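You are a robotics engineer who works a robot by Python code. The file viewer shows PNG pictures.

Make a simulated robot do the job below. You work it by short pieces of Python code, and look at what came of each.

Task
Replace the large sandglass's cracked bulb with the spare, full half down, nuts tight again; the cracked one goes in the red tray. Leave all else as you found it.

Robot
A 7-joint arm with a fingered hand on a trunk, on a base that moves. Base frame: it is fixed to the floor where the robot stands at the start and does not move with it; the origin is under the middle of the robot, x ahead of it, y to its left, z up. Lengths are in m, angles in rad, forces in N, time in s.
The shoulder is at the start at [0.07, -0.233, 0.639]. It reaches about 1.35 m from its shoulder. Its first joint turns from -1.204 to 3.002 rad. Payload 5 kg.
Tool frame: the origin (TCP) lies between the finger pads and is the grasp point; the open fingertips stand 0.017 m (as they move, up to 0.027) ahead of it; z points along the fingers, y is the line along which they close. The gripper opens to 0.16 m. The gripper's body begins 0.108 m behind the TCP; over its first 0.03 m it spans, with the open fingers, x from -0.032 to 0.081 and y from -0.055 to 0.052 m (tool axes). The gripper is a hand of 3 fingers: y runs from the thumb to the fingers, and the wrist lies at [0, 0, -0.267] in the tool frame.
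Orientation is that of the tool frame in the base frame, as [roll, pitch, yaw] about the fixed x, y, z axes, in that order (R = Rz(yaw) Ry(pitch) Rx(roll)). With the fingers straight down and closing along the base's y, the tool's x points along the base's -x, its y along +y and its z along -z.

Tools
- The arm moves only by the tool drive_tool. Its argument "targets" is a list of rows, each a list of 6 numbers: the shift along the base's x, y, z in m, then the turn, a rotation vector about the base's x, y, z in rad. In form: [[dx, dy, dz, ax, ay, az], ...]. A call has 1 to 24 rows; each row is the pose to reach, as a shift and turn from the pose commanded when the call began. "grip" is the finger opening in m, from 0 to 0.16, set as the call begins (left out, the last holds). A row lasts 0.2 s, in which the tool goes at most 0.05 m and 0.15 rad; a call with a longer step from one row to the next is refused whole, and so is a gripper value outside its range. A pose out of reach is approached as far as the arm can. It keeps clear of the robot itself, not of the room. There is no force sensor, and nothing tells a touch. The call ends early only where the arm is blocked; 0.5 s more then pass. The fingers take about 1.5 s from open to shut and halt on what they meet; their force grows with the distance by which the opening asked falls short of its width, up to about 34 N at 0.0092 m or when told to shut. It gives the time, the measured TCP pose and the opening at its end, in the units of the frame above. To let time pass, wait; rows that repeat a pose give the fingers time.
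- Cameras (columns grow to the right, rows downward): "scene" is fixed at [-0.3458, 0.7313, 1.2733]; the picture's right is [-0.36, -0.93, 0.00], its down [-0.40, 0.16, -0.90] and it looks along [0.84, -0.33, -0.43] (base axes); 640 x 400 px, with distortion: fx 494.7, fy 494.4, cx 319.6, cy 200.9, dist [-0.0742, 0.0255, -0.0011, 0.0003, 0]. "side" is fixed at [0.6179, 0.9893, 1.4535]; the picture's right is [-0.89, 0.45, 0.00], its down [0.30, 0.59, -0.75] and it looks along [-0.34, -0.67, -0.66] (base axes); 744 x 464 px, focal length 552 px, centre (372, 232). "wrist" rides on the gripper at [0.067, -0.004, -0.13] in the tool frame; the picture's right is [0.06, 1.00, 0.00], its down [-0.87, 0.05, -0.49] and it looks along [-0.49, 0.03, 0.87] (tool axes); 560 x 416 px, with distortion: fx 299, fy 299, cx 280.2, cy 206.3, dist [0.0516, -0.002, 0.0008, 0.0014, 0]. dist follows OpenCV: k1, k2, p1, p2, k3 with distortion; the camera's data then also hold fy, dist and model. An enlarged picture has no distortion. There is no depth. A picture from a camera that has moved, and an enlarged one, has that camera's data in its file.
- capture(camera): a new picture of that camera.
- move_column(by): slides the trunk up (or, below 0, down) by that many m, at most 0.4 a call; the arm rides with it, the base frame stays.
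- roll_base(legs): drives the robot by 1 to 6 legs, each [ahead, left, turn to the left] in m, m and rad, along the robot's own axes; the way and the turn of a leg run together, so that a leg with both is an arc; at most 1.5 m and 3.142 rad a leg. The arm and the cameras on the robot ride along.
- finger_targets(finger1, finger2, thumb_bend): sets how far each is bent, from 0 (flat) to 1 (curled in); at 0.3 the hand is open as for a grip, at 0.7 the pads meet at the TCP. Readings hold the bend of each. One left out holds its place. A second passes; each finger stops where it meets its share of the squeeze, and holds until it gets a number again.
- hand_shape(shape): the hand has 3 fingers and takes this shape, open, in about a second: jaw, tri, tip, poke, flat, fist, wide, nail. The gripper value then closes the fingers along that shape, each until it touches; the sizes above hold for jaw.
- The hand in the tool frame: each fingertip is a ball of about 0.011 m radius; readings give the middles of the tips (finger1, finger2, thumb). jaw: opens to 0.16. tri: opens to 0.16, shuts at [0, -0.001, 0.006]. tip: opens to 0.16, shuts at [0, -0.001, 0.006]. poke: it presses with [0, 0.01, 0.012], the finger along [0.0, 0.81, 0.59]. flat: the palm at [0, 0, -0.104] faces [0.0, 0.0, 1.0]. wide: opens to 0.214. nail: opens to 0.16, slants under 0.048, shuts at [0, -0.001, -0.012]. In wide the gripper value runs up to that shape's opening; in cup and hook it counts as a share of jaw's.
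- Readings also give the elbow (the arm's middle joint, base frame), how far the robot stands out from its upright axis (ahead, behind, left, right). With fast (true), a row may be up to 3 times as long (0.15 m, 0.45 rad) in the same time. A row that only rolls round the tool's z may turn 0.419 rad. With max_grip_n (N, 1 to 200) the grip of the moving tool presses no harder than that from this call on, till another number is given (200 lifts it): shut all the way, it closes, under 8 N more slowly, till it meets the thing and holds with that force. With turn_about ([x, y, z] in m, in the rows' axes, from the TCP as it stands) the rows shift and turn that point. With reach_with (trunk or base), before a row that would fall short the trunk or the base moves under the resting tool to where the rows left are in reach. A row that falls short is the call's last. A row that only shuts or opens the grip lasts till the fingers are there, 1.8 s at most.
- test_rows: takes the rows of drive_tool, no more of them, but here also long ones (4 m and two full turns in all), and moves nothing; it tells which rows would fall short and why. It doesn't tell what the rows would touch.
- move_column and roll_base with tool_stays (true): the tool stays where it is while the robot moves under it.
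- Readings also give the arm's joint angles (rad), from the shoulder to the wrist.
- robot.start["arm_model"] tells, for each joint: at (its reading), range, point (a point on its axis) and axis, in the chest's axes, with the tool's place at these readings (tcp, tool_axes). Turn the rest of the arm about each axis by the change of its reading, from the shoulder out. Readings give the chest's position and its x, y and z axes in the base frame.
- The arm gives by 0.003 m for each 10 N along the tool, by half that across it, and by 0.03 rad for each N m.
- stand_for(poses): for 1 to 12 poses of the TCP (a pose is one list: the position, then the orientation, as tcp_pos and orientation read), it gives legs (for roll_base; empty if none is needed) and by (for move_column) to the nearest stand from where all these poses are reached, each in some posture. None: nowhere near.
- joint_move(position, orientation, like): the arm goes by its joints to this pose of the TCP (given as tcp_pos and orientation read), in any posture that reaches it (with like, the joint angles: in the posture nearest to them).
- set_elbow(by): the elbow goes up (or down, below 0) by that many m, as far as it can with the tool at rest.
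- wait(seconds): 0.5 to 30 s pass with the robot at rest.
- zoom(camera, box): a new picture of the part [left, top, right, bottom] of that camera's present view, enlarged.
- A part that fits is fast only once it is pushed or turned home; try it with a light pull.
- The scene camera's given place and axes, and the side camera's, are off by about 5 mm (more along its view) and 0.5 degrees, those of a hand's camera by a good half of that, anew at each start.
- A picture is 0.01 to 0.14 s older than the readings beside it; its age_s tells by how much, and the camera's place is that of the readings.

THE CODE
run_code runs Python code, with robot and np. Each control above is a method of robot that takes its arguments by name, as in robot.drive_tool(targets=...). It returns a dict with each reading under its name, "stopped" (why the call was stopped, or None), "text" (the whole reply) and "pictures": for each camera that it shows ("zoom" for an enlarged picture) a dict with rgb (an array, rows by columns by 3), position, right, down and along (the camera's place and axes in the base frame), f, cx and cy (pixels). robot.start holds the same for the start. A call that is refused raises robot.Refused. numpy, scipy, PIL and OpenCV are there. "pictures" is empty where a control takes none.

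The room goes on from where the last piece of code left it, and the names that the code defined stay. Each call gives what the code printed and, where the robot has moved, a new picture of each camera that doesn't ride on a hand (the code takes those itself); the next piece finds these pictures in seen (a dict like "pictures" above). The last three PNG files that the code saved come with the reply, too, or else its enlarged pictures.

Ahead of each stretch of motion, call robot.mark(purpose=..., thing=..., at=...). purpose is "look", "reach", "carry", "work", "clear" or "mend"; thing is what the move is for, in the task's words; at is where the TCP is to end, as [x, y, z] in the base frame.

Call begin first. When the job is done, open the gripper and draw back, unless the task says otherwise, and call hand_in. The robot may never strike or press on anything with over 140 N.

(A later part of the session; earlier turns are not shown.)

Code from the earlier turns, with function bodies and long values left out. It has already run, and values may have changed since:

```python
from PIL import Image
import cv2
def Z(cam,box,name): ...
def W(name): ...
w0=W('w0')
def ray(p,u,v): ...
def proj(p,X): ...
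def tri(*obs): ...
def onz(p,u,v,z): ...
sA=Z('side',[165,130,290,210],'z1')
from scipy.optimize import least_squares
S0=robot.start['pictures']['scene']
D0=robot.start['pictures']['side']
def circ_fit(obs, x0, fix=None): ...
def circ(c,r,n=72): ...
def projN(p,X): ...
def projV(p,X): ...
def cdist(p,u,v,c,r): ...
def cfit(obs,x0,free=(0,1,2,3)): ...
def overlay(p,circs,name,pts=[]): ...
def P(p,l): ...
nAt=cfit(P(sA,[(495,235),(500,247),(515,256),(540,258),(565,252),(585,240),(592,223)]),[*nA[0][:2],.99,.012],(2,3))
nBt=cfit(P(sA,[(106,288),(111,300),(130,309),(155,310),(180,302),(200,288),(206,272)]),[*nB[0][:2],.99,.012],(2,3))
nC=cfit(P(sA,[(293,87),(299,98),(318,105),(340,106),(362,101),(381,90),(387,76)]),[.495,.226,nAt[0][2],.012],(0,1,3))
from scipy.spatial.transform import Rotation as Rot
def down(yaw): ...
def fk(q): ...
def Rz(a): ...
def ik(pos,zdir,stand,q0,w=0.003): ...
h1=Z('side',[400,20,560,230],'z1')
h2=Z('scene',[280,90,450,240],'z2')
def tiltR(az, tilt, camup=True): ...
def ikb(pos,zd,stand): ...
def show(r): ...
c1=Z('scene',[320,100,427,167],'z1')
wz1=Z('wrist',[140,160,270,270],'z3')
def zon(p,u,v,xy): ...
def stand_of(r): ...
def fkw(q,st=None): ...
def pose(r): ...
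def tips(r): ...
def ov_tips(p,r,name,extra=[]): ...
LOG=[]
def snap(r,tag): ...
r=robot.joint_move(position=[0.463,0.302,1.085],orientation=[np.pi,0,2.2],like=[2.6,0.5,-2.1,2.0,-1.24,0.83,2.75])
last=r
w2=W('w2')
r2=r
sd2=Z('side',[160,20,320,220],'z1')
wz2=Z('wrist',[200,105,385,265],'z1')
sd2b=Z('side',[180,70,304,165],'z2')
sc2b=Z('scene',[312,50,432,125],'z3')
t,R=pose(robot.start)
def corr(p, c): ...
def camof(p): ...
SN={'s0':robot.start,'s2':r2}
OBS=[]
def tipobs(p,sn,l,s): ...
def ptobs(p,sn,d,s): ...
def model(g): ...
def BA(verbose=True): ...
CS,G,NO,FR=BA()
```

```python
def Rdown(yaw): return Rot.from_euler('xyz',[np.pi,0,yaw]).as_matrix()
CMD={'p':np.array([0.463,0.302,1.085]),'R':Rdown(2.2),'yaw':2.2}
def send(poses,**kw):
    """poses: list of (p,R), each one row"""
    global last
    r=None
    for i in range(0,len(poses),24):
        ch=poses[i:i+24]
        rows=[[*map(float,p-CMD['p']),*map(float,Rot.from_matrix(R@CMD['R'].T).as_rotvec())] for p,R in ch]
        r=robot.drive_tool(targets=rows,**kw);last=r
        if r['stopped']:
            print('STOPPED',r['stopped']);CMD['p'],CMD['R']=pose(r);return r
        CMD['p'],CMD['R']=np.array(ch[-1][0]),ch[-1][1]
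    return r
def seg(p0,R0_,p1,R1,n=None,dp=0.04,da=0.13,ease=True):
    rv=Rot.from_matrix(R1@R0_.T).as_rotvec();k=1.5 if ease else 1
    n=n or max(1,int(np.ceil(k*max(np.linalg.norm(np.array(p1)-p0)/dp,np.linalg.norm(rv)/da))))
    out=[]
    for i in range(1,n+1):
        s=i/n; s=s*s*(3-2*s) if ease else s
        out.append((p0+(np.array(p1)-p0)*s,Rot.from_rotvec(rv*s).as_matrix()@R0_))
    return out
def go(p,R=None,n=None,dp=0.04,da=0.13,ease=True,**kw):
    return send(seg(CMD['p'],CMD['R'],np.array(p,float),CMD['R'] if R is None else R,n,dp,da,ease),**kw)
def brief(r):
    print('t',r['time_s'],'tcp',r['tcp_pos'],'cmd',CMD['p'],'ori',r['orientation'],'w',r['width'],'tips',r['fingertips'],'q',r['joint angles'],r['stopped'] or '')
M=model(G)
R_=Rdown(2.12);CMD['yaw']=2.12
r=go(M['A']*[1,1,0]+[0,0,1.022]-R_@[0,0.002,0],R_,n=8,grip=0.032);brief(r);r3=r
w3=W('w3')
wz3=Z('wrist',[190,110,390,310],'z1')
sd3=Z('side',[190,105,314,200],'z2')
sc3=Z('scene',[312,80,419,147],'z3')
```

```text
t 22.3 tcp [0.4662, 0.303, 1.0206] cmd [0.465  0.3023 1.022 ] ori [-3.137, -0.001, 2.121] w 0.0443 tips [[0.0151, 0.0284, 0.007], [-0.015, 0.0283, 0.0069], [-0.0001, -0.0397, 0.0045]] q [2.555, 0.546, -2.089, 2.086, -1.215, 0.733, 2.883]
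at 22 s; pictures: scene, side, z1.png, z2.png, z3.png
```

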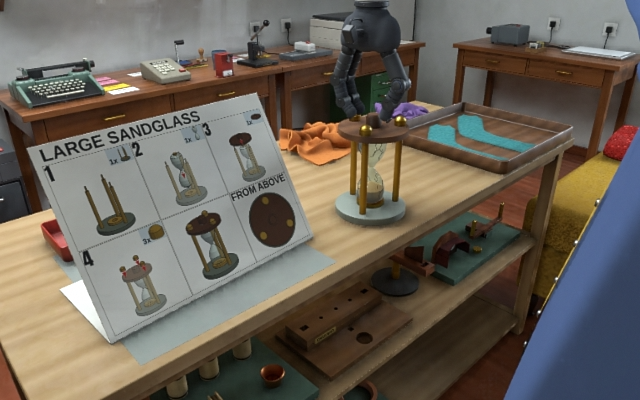

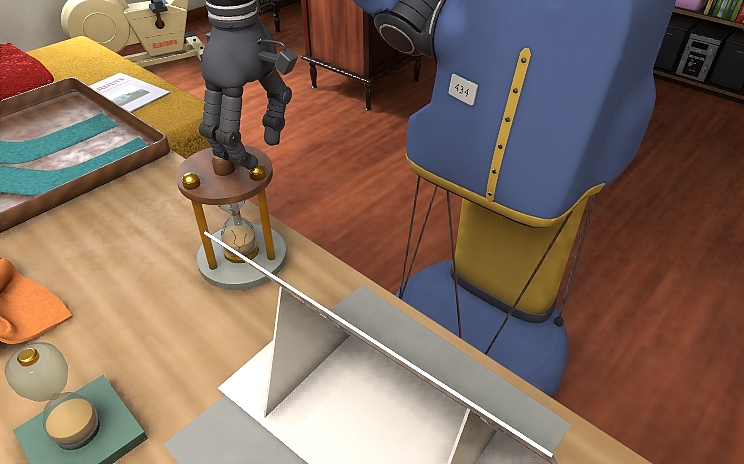

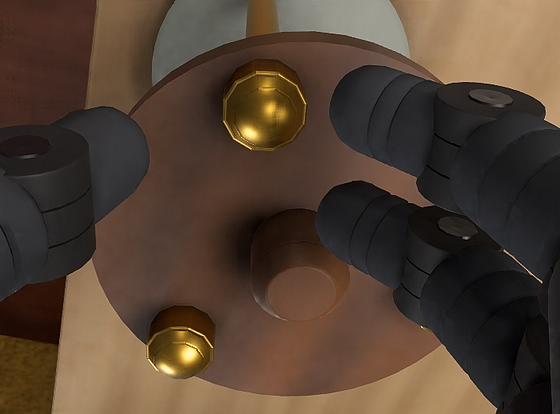

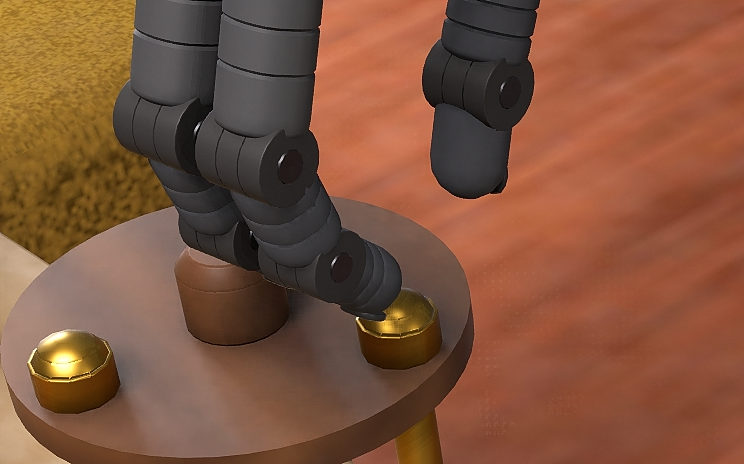

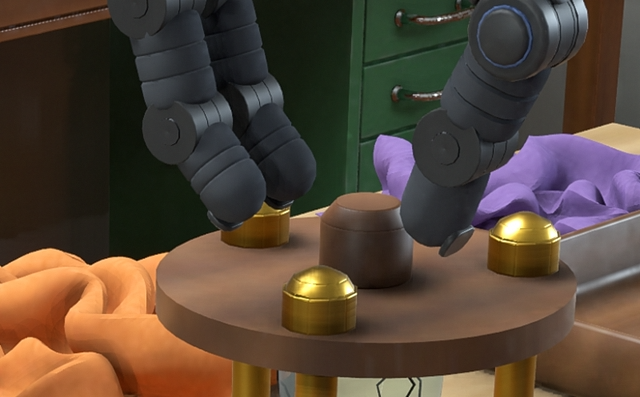

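```python
rr=robot.capture(camera='wrist');print(rr['text'])
def cp(p): return corr(p,CS[camof(p)])
t,R=pose(r3)
def tl(X,r=None):
    t,R=pose(r or last);return R.T@(X-t)
for nm,ob in {'f1 dist':[(sd3,341,266),(sc3,166,133),(wz3,490,96)],'th dist':[(sd3,509,93),(sc3,447,147),(wz3,24,146)],'f1 mid':[(sd3,290,166),(sc3,128,8)],
   'f1 ball':[(sc3,234,191),(wz3,374,110)],'th ball':[(sc3,435,214),(wz3,105,150),(sd3,467,162)]}.items():
    X,e=tri(*[(cp(p),u,v) for p,u,v in ob]);print(nm,tl(X),e)
for nm,ob in {'f1 dist':[(sd2b,278,275),(sc2b,63,70)],'th dist':[(sd2,491,118),(sc2b,533,113)]}.items():
    X,e=tri(*[(cp(p),u,v) for p,u,v in ob]);print(nm,tl(X,r2),e)
print('A',tri((cp(wz3),264,112),(cp(sc3),319,292)),M['A'])
```

```text
taken
f1 dist [ 0.0264  0.0438 -0.0141] [0.0006, 0.0006, 0.0005]
th dist [ 0.0117 -0.0491 -0.0196] [0.0006, 0.0011, 0.0006]
f1 mid [ 0.0286  0.0575 -0.0535] [0.0012, 0.0012]
f1 ball [0.015  0.025  0.0048] [0.0002, 0.0002]
th ball [-0.0004 -0.0395  0.005 ] [0.0007, 0.0011, 0.0008]
f1 dist [ 0.0263  0.0847 -0.0206] [0.0002, 0.0002]
th dist [ 0.0122 -0.0875 -0.0204] [0.0007, 0.0007]
A (array([0.4666, 0.3032, 0.9826]), [0.0004, 0.0004]) [0.4667 0.3034 0.9832]
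at 22 s; pictures: none, as the robot has not moved
```

```python
print(r3['text'])
r=robot.wait(seconds=0.5);print(r['text'])
wz3b=Z('wrist',[190,110,390,310],'z1')
```

```text
time_s: 22.3
tcp_pos: [0.4662, 0.303, 1.0206]
orientation: [-3.137, -0.001, 2.121]
width: 0.0443
shape: jaw
bend: [0.61, 0.61, 0.56]
fingertips: [[0.0151, 0.0284, 0.007], [-0.015, 0.0283, 0.0069], [-0.0001, -0.0397, 0.0045]]
joint angles: [2.555, 0.546, -2.089, 2.086, -1.215, 0.733, 2.883]
elbow: [0.3929, -0.132, 1.4476]
joints allow a turn about the tool's z of: [0.0, -5.934]
trunk travel left (down, up): [-0.433, 0.507]
robot x, y, heading: [-0.1362, 0.1808, 0.411]
stands out: [0.68, 0.28, 0.28, 0.595]
chest position: [-0.1331, 0.1799, 1.0434]
chest axes: [[0.9167, 0.3996, -0.0035], [-0.3995, 0.9167, 0.0034], [0.0045, -0.0017, 1.0]]
time_s: 22.9
tcp_pos: [0.4663, 0.303, 1.0207]
orientation: [-3.137, -0.003, 2.121]
width: 0.0294
shape: jaw
bend: [0.65, 0.65, 0.63]
fingertips: [[0.0148, 0.0227, 0.0045], [-0.0151, 0.0218, 0.0051], [-0.0007, -0.0233, 0.0032]]
joint angles: [2.555, 0.546, -2.089, 2.086, -1.215, 0.733, 2.883]
elbow: [0.3929, -0.132, 1.4476]
trunk travel left (down, up): [-0.433, 0.507]
robot x, y, heading: [-0.1362, 0.1808, 0.411]
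stands out: [0.677, 0.28, 0.28, 0.595]
chest position: [-0.1331, 0.18, 1.0434]
chest axes: [[0.9167, 0.3996, -0.0035], [-0.3995, 0.9167, 0.0033], [0.0045, -0.0017, 1.0]]
at 23 s; pictures: scene, side, z1.png
```

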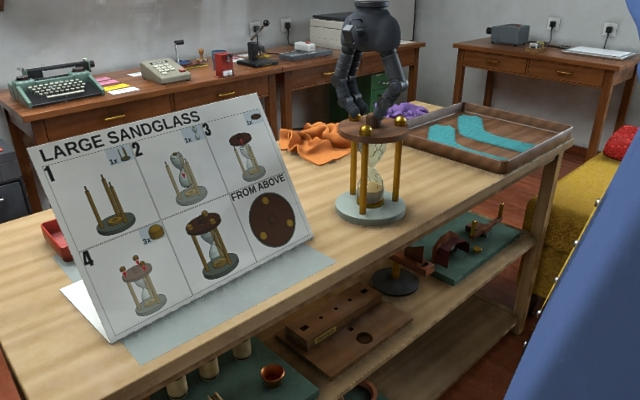

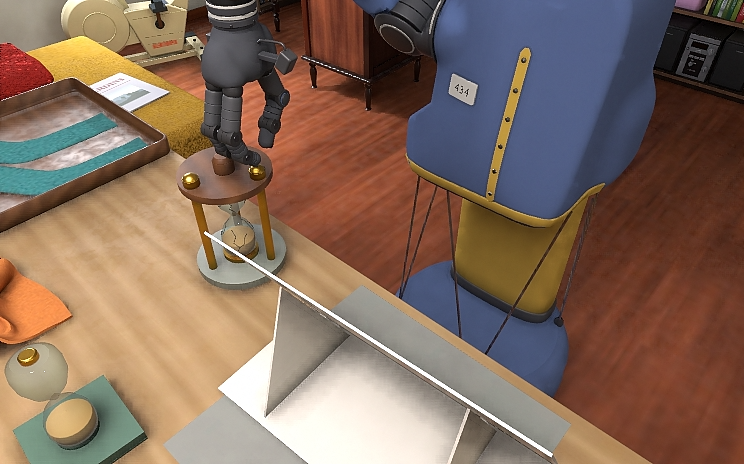

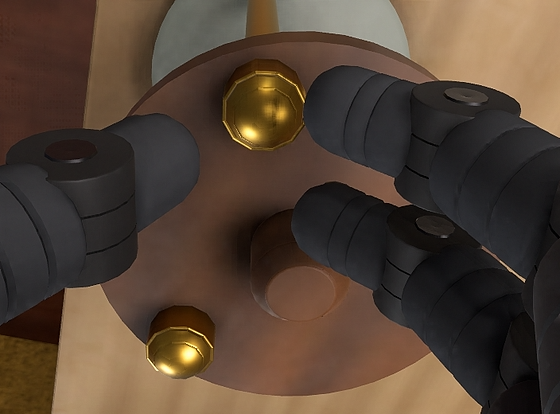

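```python
last=r;r3b=r
sc3b=Z('scene',[312,80,419,147],'z2')
sd3b=Z('side',[190,105,314,200],'z3')
def on_toolx(p,u,v,x,r):
    t,R=pose(r);o,d=ray(cp(p),u,v);o=R.T@(o-t);d=R.T@d;return o+d*(x-o[0])/d[0]
print(on_toolx(wz3,490,96,.0264,r3),on_toolx(wz3,24,146,.012,r3))
kf=on_toolx(wz3b,466,95,.0264,r3b);kt_=on_toolx(wz3b,69,151,.012,r3b);print(kf,kt_)
# knob surface points, relative to nut axis (knob along +X), z from the plate's top
kp=np.vstack([circ([.0562,0,z],rr,90) for z,rr in [(0.005,.0157),(0.012,.0157),(.0195,.0157),(.0215,.014),(.0235,.0123),(.0258,.0106)]])
def segd(Pp,a,b):
    ab=b-a;s=np.clip((Pp-a)@ab/(ab@ab),0,1);return np.linalg.norm(Pp-a-s[:,None]*ab,axis=1).min()
def clear(links,h):
    out=[]
    for ang in range(0,360,10):
        Rr=Rz(np.radians(ang))
        out.append(min(segd(kp,Rr@(a+[0,0,h]),Rr@(b+[0,0,h])) for a,b in links)-.011)
    return np.round(np.array(out)*1000,1)
# frame: X = tool y (fingers' side), z up from the ball centres
df=np.array([kf[1]-.0222,0,.0048-kf[2]]);dt=np.array([kt_[1]+.0233,0,.0032-kt_[2]]);print(df,dt)
links=[(np.array([.018,s*.015,0]),np.array([.018,s*.015,0])+df) for s in(1,-1)]+[(np.array([-.0234,0,0.0012]),np.array([-.0234,0,0.0012])+dt)]
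for h in (.0115,.013,.015,.018): print(h,clear(links,h)[:19])
```

```text
[ 0.0264  0.0434 -0.014 ] [ 0.012  -0.0491 -0.0188]
[ 0.0264  0.0384 -0.014 ] [ 0.012  -0.0399 -0.0198]
[0.0162 0.     0.0188] [-0.0166  0.      0.023 ]
0.0115 [ 4.2  0.6 -1.5 -1.8 -0.2  3.   7.1 11.1 14.5 18.3 22.3 26.3 22.  16.9
 11.7  6.7  2.5 -0.2 -1.1]
0.013 [ 5.1  1.6 -0.6 -0.9  0.4  3.4  7.2 11.2 14.5 18.3 22.3 26.3 22.  17.
 12.   7.2  3.3  0.7 -0.2]
0.015 [ 6.2  2.7  0.6  0.3  1.3  3.9  7.4 11.2 14.7 18.4 22.4 26.4 22.  17.3
 12.5  7.9  4.2  1.8  0.9]
0.018 [ 8.   4.6  2.6  2.   2.8  4.8  7.8 11.1 14.5 18.3 22.3 26.3 22.1 17.7
 13.2  9.   5.6  3.4  2.7]
at 23 s; pictures: z2.png, z3.png
```

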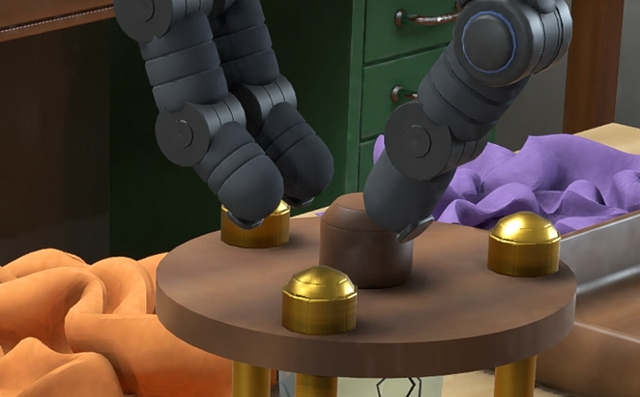

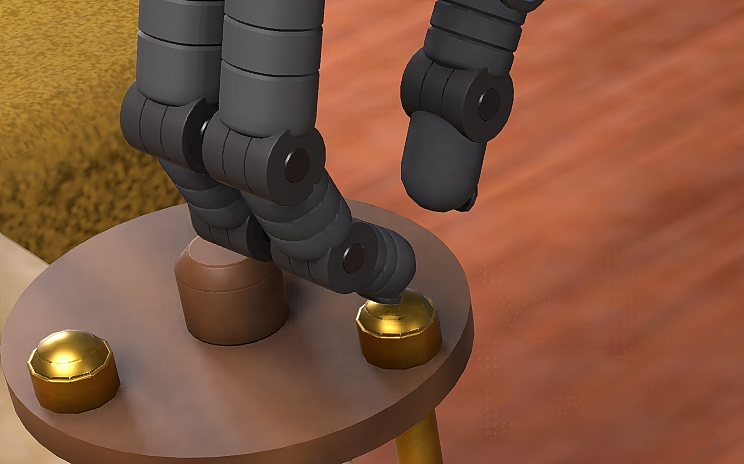

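```python
MOUNT=dict(position=np.array([.067,-.004,-.13]),right=np.array([.0618,.9981,.001]),down=np.array([-.8683,.0543,-.493]),along=np.array([-.4921,.0297,.870]))
def tcam(p):
    q=dict(p);q.update(MOUNT);return corr(q,CS['wrist'])
def tcp_from_cam(p):
    Rm=np.c_[MOUNT['right'],MOUNT['down'],MOUNT['along']];Rw=np.c_[p['right'],p['down'],p['along']]
    R=Rot.from_matrix(Rw@np.linalg.inv(Rm)).as_matrix();return p['position']-R@MOUNT['position'],R
for p,r in((w0,robot.start),(w2,r2),(w3,r3),(wz3b,r3b)):
    t,R=tcp_from_cam(p);print(t,Rot.from_matrix(R).as_euler('xyz'),r['tcp_pos'],r['orientation'])
for dzz in (.037,.038,.039):
    print('nut in tool',onz(tcam(wz3b),264,112,dzz))
im=np.ascontiguousarray(wz3b['rgb'].copy());q=tcam(wz3b)
for x in r3b['fingertips']:
    u,v=proj(q,x);rad=q['f']*0.011/((x-q['position'])@q['along']);cv2.circle(im,(int(u*16),int(v*16)),int(rad*16),(0,255,0),1,cv2.LINE_AA,4)
Image.fromarray(im).resize((1120,828),Image.LANCZOS).save('z1.png')
ov_tips(cp(sc3b),r3b,'z2',[(M['A'],.0124),((*M['K'][:2],.972),.0715)]);ov_tips(cp(sd3b),r3b,'z3',[(M['A'],.0124),((*M['K'][:2],.972),.0715)])
```

```text
[0.1869 0.4432 0.9839] [ 3.1407 -0.0033 -3.1403] [0.1863, 0.4418, 0.9846] [3.14, -0.003, -3.14]
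[0.4626 0.3003 1.0844] [ 3.1416 -0.0057  2.1984] [0.4623, 0.3012, 1.0846] [-3.141, -0.006, 2.198]
[0.4645 0.3017 1.0225] [-3.1395 -0.0025  2.1198] [0.4662, 0.303, 1.0206] [-3.137, -0.001, 2.121]
[0.4646 0.3017 1.0225] [-3.1395 -0.0026  2.1197] [0.4663, 0.303, 1.0207] [-3.137, -0.003, 2.121]
nut in tool [0.001  0.0023 0.037 ]
nut in tool [0.0006 0.0024 0.038 ]
nut in tool [0.0002 0.0024 0.039 ]
at 23 s; pictures: z1.png, z2.png, z3.png
```

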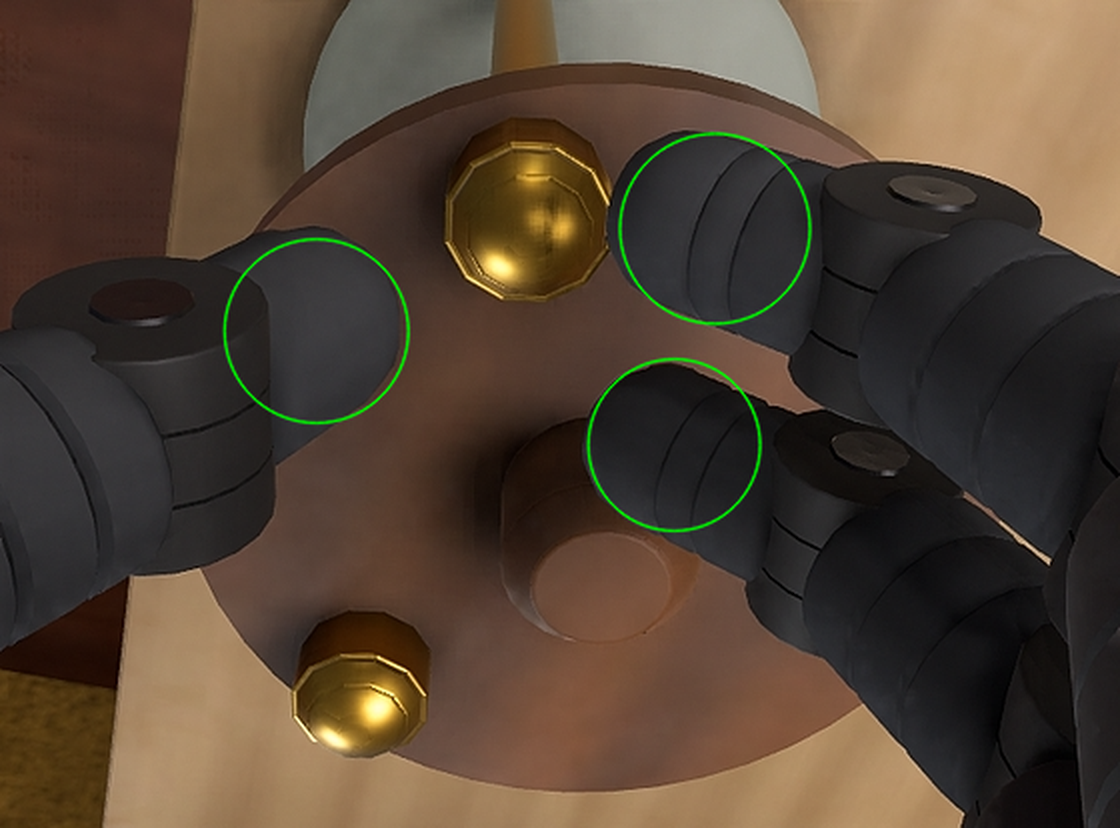

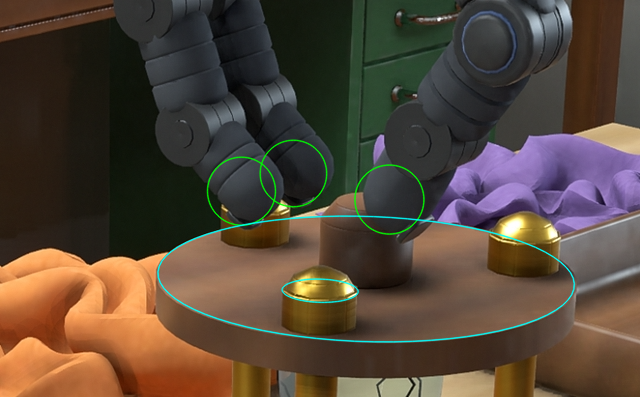

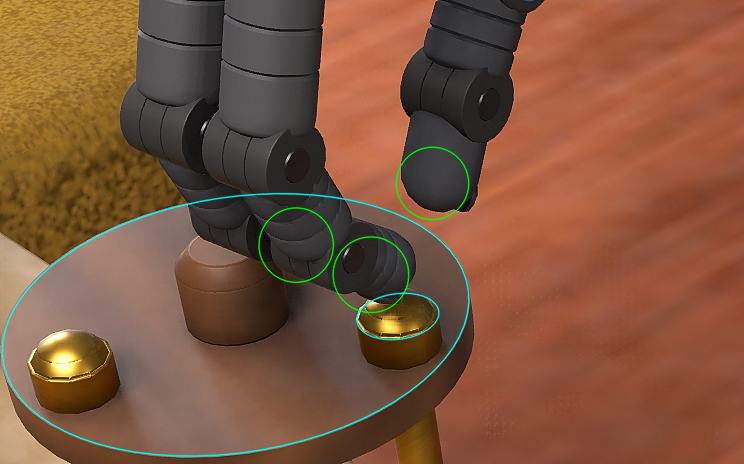

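```python
OFF=np.array([0,0.0024,0])
def nutpose(xy,z,yaw):
    R=Rdown(yaw);return np.array([xy[0],xy[1],z])-R@OFF,R
def turn(xy,z0,z1,yaw0,yaw1,da=0.14,**kw):
    n=int(np.ceil(abs(yaw1-yaw0)/da))+1
    w=np.ones(n);w[0]=w[-1]=0.5;s=np.cumsum(w)/w.sum()
    r=send([nutpose(xy,z0+(z1-z0)*k,yaw0+(yaw1-yaw0)*k) for k in s],**kw);CMD['yaw']=yaw1;return r
def close(grip=0.0,n=None):
    kw={} if n is None else {'max_grip_n':n}
    return send([(CMD['p'],CMD['R'])],grip=grip,**kw)
Axy=np.array([0.4666,0.3033]);ZG=0.9903
robot.mark(purpose='reach',thing='first nut',at=[*Axy,ZG])
r=go(*nutpose(Axy,ZG,2.12),n=5);brief(r)
r=close(0.0,25);brief(r)
wz4=Z('wrist',[190,110,390,310],'z1');sc4=Z('scene',[312,95,419,162],'z2');sd4=Z('side',[180,120,304,215],'z3')
print(tcp_from_cam(wz4)[0])
```

```text
t 24.4 tcp [0.4637, 0.3011, 0.9905] cmd [0.4646 0.302  0.9903] ori [-3.137, -0.001, 2.121] w 0.0315 tips [[0.0146, 0.0282, 0.0058], [-0.0148, 0.0268, 0.0062], [0.0, -0.0276, 0.0049]] q [2.512, 0.559, -2.086, 2.121, -1.196, 0.677, 2.916] 
t 26.0 tcp [0.464, 0.3014, 0.9904] cmd [0.4646 0.302  0.9903] ori [-3.137, -0.003, 2.121] w 0.0135 tips [[0.0148, 0.0185, 0.0062], [-0.0152, 0.0183, 0.0058], [-0.0001, -0.0149, 0.0043]] q [2.512, 0.559, -2.086, 2.121, -1.196, 0.677, 2.916] 
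[0.4635 0.3007 0.9895]
at 26 s; pictures: scene, side, z1.png, z2.png, z3.png
```

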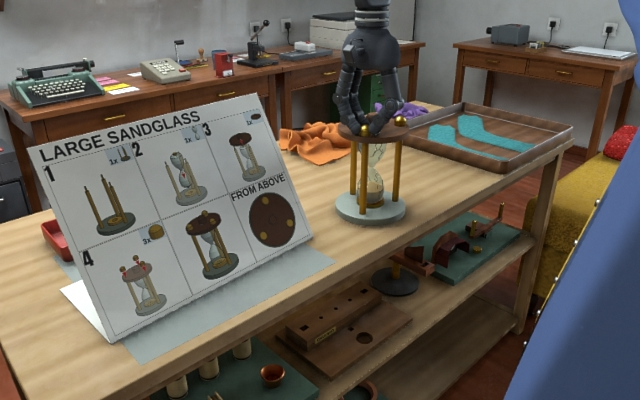

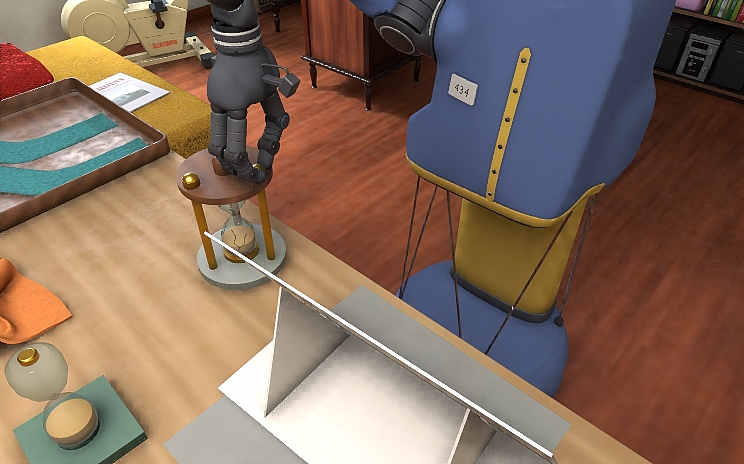

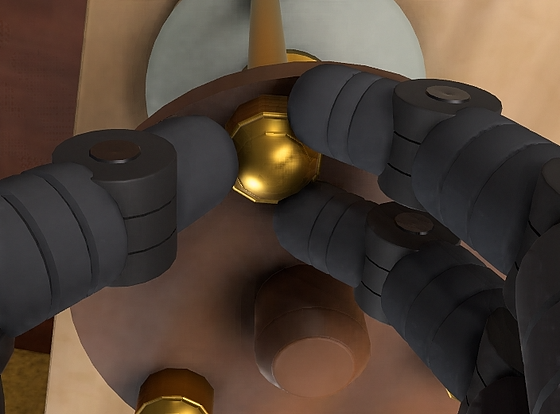

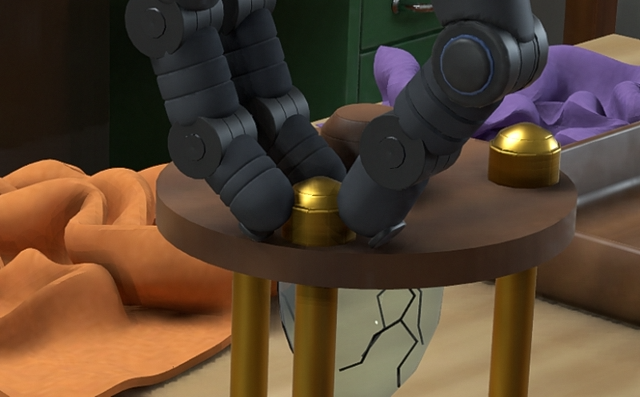

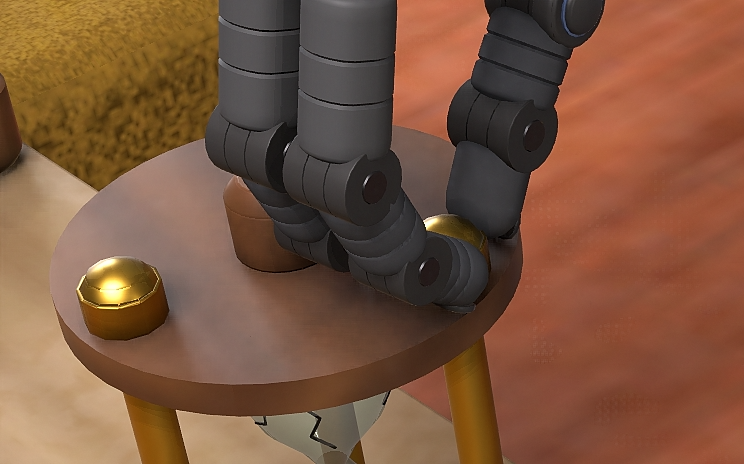

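```python
r4=last
def tx(p,u,v,x):
    o,d=ray(tcam(p),u,v);return o+d*(x-o[0])/d[0]
kf=tx(wz4,448,95,.0264);kt_=tx(wz4,115,150,.012);print(kf,kt_)
for zz in (.006,.007,.008): print('nut',onz(tcam(wz4),273,158,zz),'knob',onz(tcam(wz4),315,368,zz-.0146))
def sg_check(p,uvs):
    for k,(u,v) in uvs.items(): print(k,onz(cp(p),u,v,M[k][2])-M[k])
sg_check(sd4,{'B':(121,289)});sg_check(sd3b,{'B':(70,362)});sg_check(sc4,{'C':(524,145)});sg_check(sc3b,{'C':(524,234)})
yc=.004
links=[(np.array([.0184-yc,s*.015,0]),np.array([kf[1]-yc,s*.015,.006-kf[2]])) for s in(1,-1)]+[(np.array([-.0149-yc,0,0.0017]),np.array([kt_[1]-yc,0,.006-kt_[2]]))]
for h in (.0115,.0125,.0135,.015): print(h,clear(links,h)[:19])
```

```text
[ 0.0264  0.0371 -0.012 ] [ 0.012  -0.029  -0.0161]
nut [0.0016 0.0042 0.006 ] knob [-0.0526  0.0192 -0.0086]
nut [0.0011 0.0043 0.007 ] knob [-0.0535  0.0194 -0.0076]
nut [0.0006 0.0043 0.008 ] knob [-0.0545  0.0196 -0.0066]
B [-0.0003  0.002   0.    ]
B [0.0003 0.0015 0.    ]
C [ 0.0021 -0.0012  0.    ]
C [ 0.0016 -0.0011  0.    ]
0.0115 [ 4.5  1.  -1.1 -1.   0.4  3.4  7.2 11.2 13.9 17.  20.3 23.9 22.2 17.8
 13.4  9.4  6.1  3.9  3.2]
0.0125 [ 5.2  1.7 -0.4 -0.4  0.9  3.7  7.4 11.2 13.9 17.  20.3 23.9 22.2 18.
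 13.7  9.7  6.5  4.5  3.7]
0.0135 [ 5.9  2.3  0.2  0.3  1.5  4.1  7.5 11.1 14.  17.  20.4 23.9 22.3 18.1
 14.  10.1  7.   5.   4.3]
0.015 [ 6.8  3.2  1.   1.2  2.3  4.6  7.7 11.1 14.1 17.1 20.5 24.  22.4 18.4
 14.4 10.7  7.7  5.8  5.2]
at 26 s; pictures: none, as the robot has not moved
```

```python
OFF=np.array([0.0005,0.0043,0])
Axy=(CMD['p']+CMD['R']@OFF)[:2];print(Axy)
robot.mark(purpose='work',thing='first nut: unscrew',at=[*Axy,ZG])
r=turn(Axy,ZG,ZG+0.0003,2.12,2.12+np.pi/2);brief(r);r5=r
wz5=Z('wrist',[190,110,390,310],'z1');sc5=Z('scene',[312,95,419,162],'z2');sd5=Z('side',[180,120,304,215],'z3')
print(tcp_from_cam(wz5)[0])
```

```text
[0.468  0.3047]
t 29.0 tcp [0.4711, 0.3013, 0.9941] cmd [0.4706 0.3013 0.9906] ori [3.136, 0.002, -2.589] w 0.0127 tips [[0.0149, 0.0167, 0.0059], [-0.0155, 0.0146, 0.0054], [0.0001, -0.0159, 0.0039]] q [2.548, 0.543, -2.142, 2.11, -1.147, 0.688, 1.337] 
[0.4706 0.3017 0.993 ]
at 29 s; pictures: scene, side, z1.png, z2.png, z3.png
```

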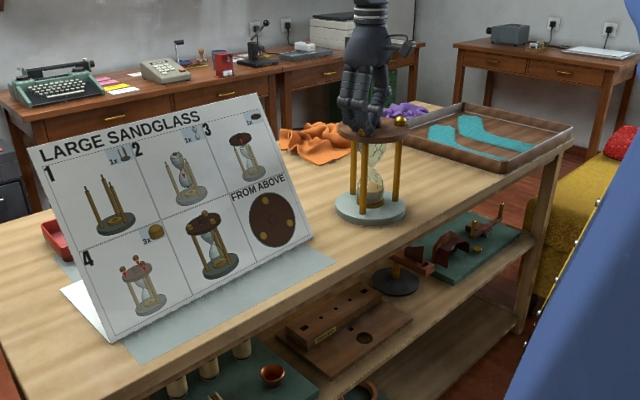

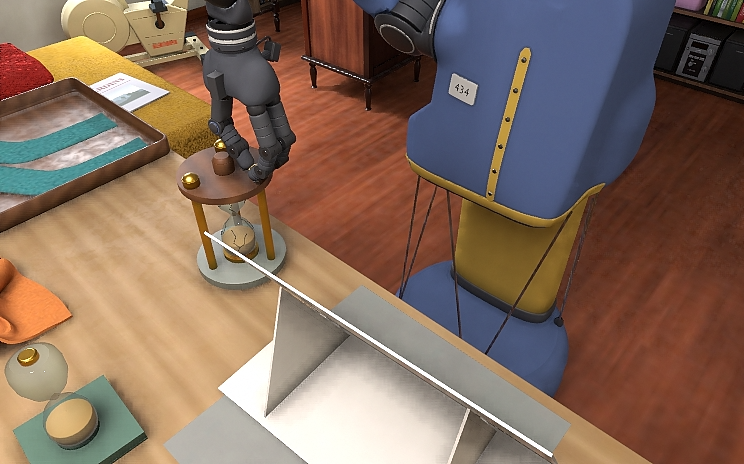

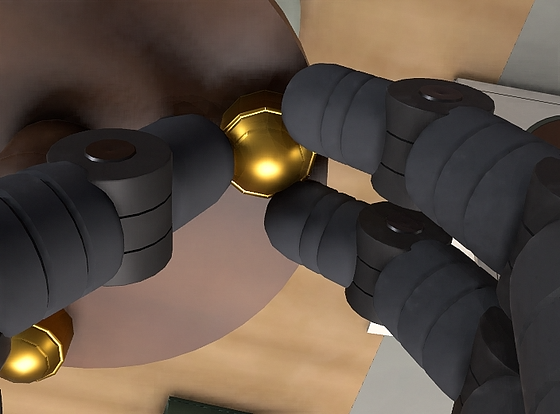

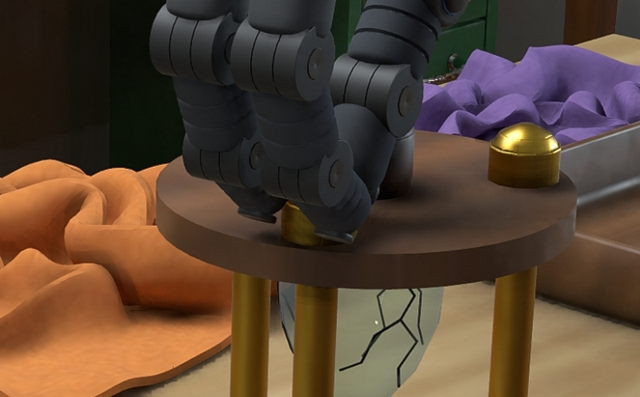

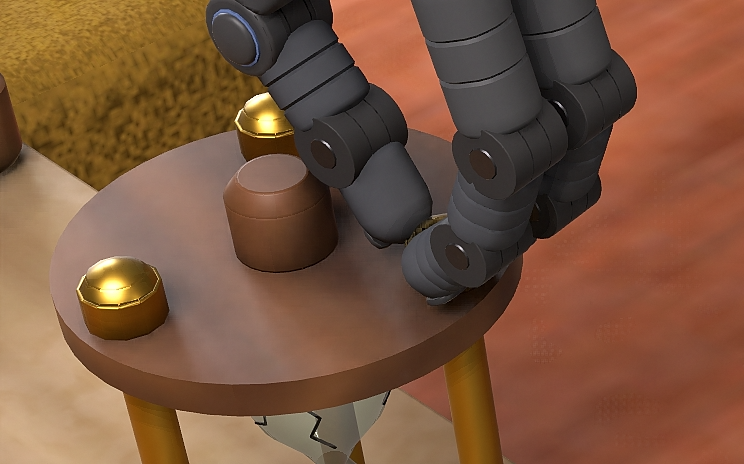

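```python
def crop(p,box,s): return Image.fromarray(p['rgb']).crop(box).resize(((box[2]-box[0])*s,(box[3]-box[1])*s),Image.LANCZOS)
def row(ims,name):
    w=sum(i.width for i in ims);h=max(i.height for i in ims);o=Image.new('RGB',(w,h));x=0
    for i in ims:o.paste(i,(x,0));x+=i.width
    o.save(name+'.png')
row([crop(wz3b,(200,45,330,175),4),crop(wz4,(205,90,335,220),4),crop(wz5,(205,90,335,220),4)],'z1')
row([crop(c1,(220,130,330,230),5),crop(sc4,(268,160,378,260),5),crop(sc5,(268,160,378,260),5)],'z2')
wz5b=Z('wrist',[245,148,322,218],'z3')
```

```text
at 29 s; pictures: z1.png, z2.png, z3.png
```

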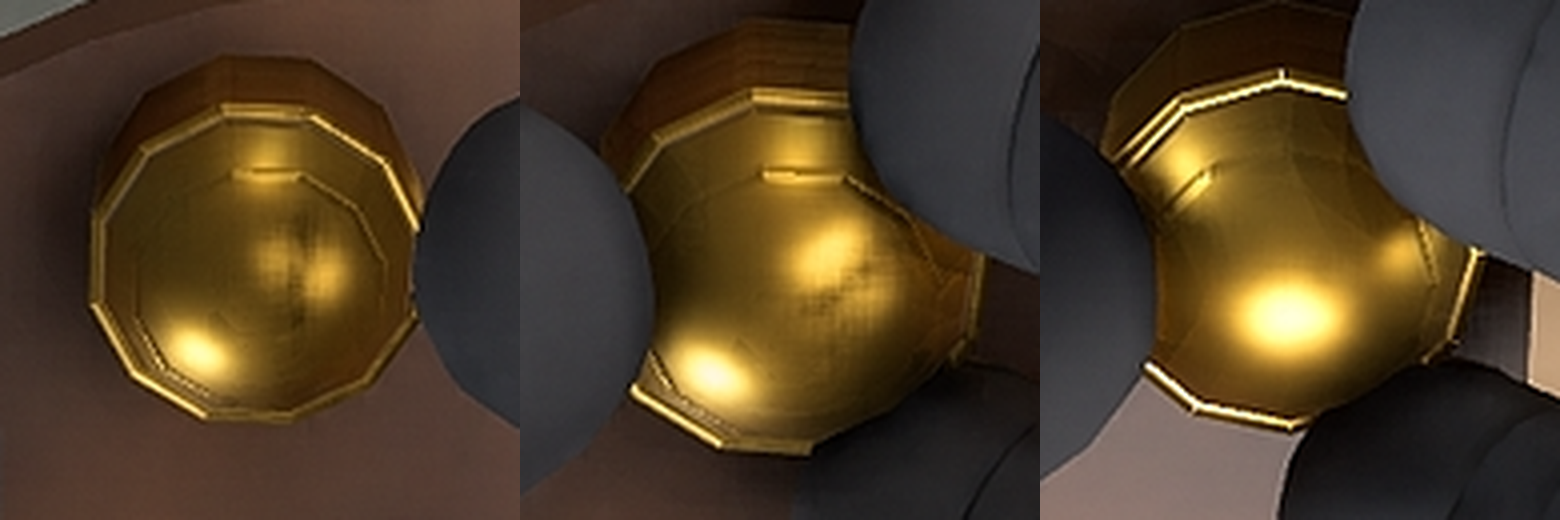

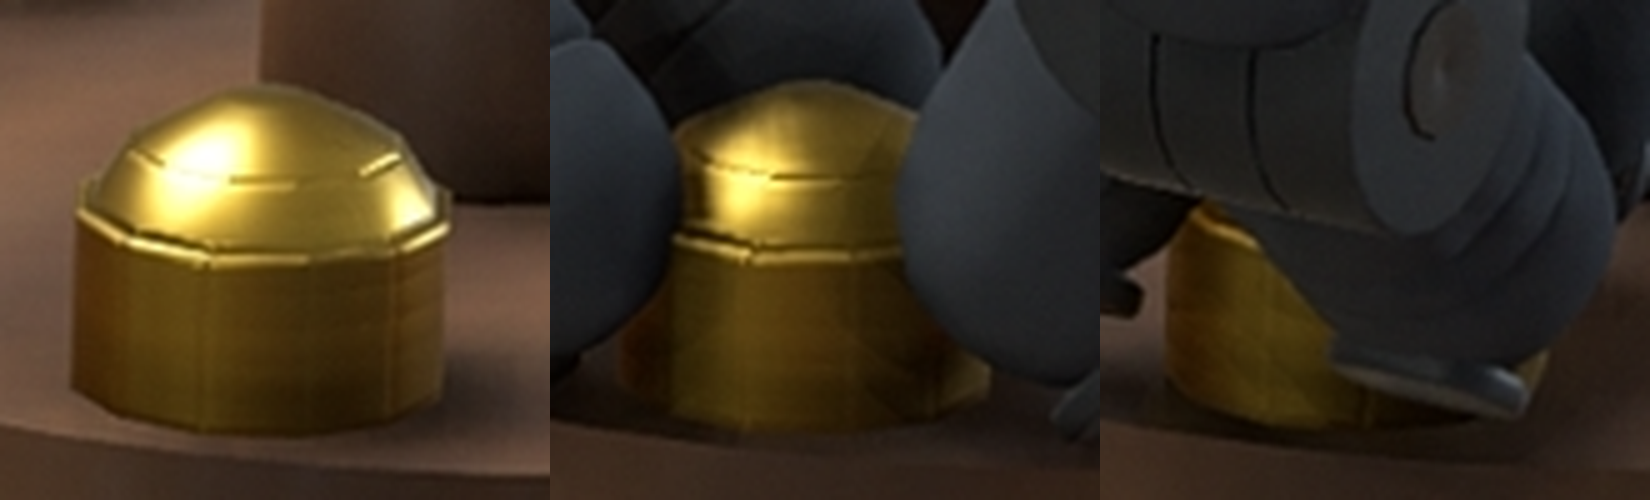

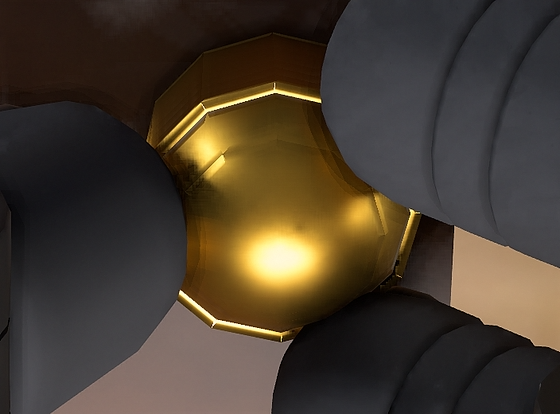

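```python
y0=CMD['yaw']
r=turn(Axy,ZG+0.0003,ZG+0.0011,y0,y0+np.radians(165),da=0.15-0.005);brief(r);r6=r
wz6b=Z('wrist',[245,148,322,218],'z1');sc6=Z('scene',[312,95,419,162],'z2');sd6=Z('side',[180,120,304,215],'z3')
print(tcp_from_cam(wz6b)[0])
```

```text
t 33.5 tcp [0.4656, 0.3089, 0.993] cmd [0.4663 0.3087 0.9914] ori [-3.141, 0.003, 0.289] w 0.0134 tips [[0.0154, 0.0182, 0.0061], [-0.0155, 0.0146, 0.0054], [-0.0001, -0.0155, 0.0042]] q [2.564, 0.517, -2.161, 2.108, -1.115, 0.702, -1.524] 
[0.4639 0.3085 0.9924]
at 34 s; pictures: scene, side, z1.png, z2.png, z3.png
```

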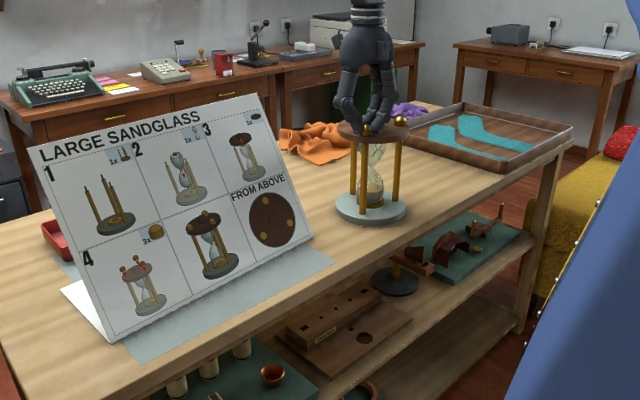

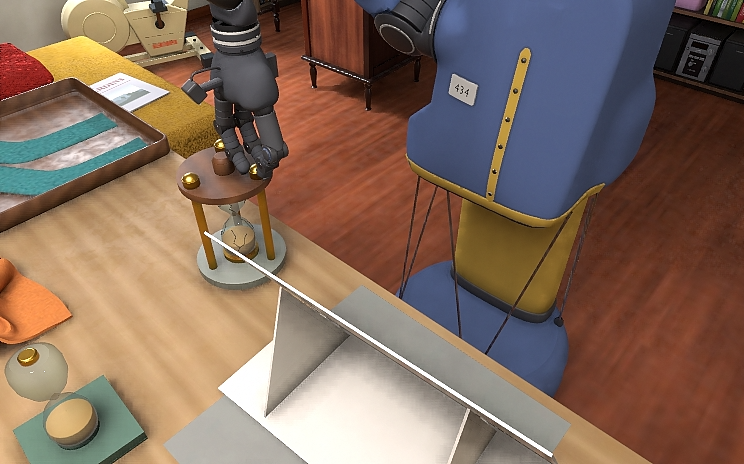

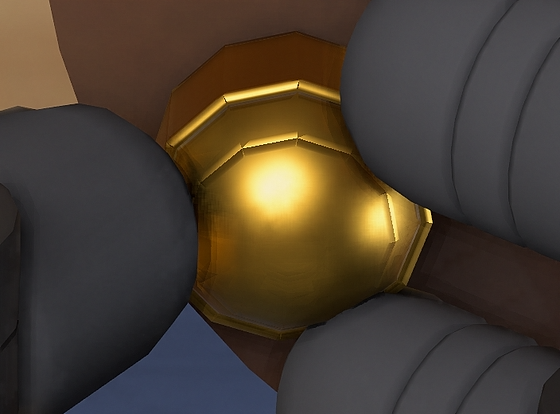

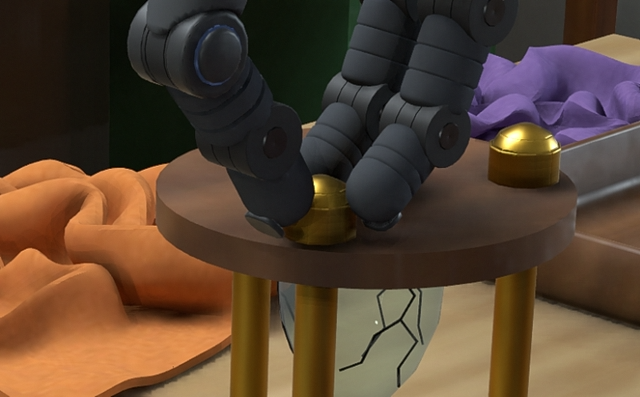

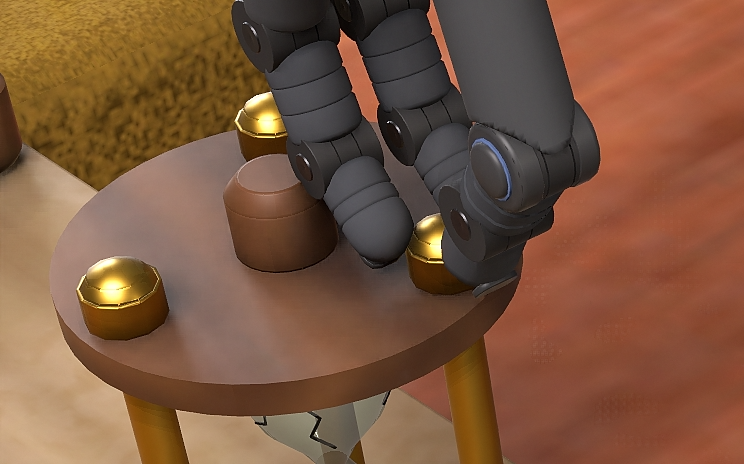

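```python
row([crop(c1,(220,130,330,230),5),crop(sc4,(268,160,378,260),5),crop(sc6,(268,160,378,260),5)],'z2')
print(r6['text'])
```

```text
time_s: 33.5
tcp_pos: [0.4656, 0.3089, 0.993]
orientation: [-3.141, 0.003, 0.289]
width: 0.0134
shape: jaw
bend: [0.66, 0.68, 0.67]
fingertips: [[0.0154, 0.0182, 0.0061], [-0.0155, 0.0146, 0.0054], [-0.0001, -0.0155, 0.0042]]
joint angles: [2.564, 0.517, -2.161, 2.108, -1.115, 0.702, -1.524]
elbow: [0.3886, -0.1176, 1.4547]
joints allow a turn about the tool's z of: [4.538, -1.571]
trunk travel left (down, up): [-0.433, 0.507]
robot x, y, heading: [-0.1362, 0.1808, 0.411]
stands out: [0.694, 0.28, 0.28, 0.583]
chest position: [-0.1332, 0.1801, 1.0431]
chest axes: [[0.9167, 0.3995, -0.003], [-0.3995, 0.9167, 0.0034], [0.0041, -0.0019, 1.0]]
at 34 s; pictures: z2.png
```

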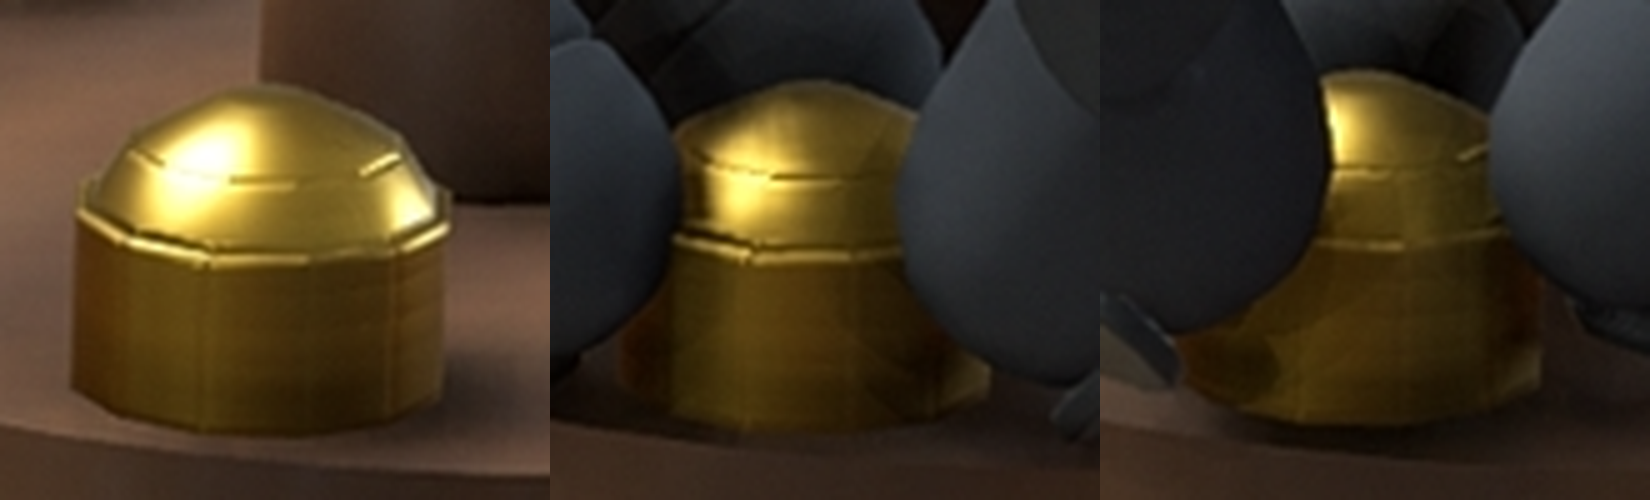

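```python
y0=CMD['yaw']
r=turn(Axy,ZG+0.0011,ZG+0.0042,y0,y0+np.radians(75),da=0.145);brief(r);r7=r
wz7b=Z('wrist',[245,148,322,218],'z1');sc7=Z('scene',[312,95,419,162],'z2');sd7=Z('side',[180,120,304,215],'z3')
print(tcp_from_cam(wz7b)[0])
row([crop(sc4,(268,160,378,260),5),crop(sc6,(268,160,378,260),5),crop(sc7,(268,160,378,260),5)],'z2')
```

```text
t 36.2 tcp [0.4632, 0.3042, 0.9944] cmd [0.4637 0.3041 0.9945] ori [-3.141, -0.001, 1.597] w 0.0109 tips [[0.0152, 0.0171, 0.0062], [-0.0155, 0.0146, 0.0054], [-0.0001, -0.0155, 0.0042]] q [2.59, 0.515, -2.189, 2.121, -1.089, 0.707, -2.824] 
[0.4623 0.3043 0.9944]
at 36 s; pictures: scene, side, z1.png, z3.png, z2.png
```

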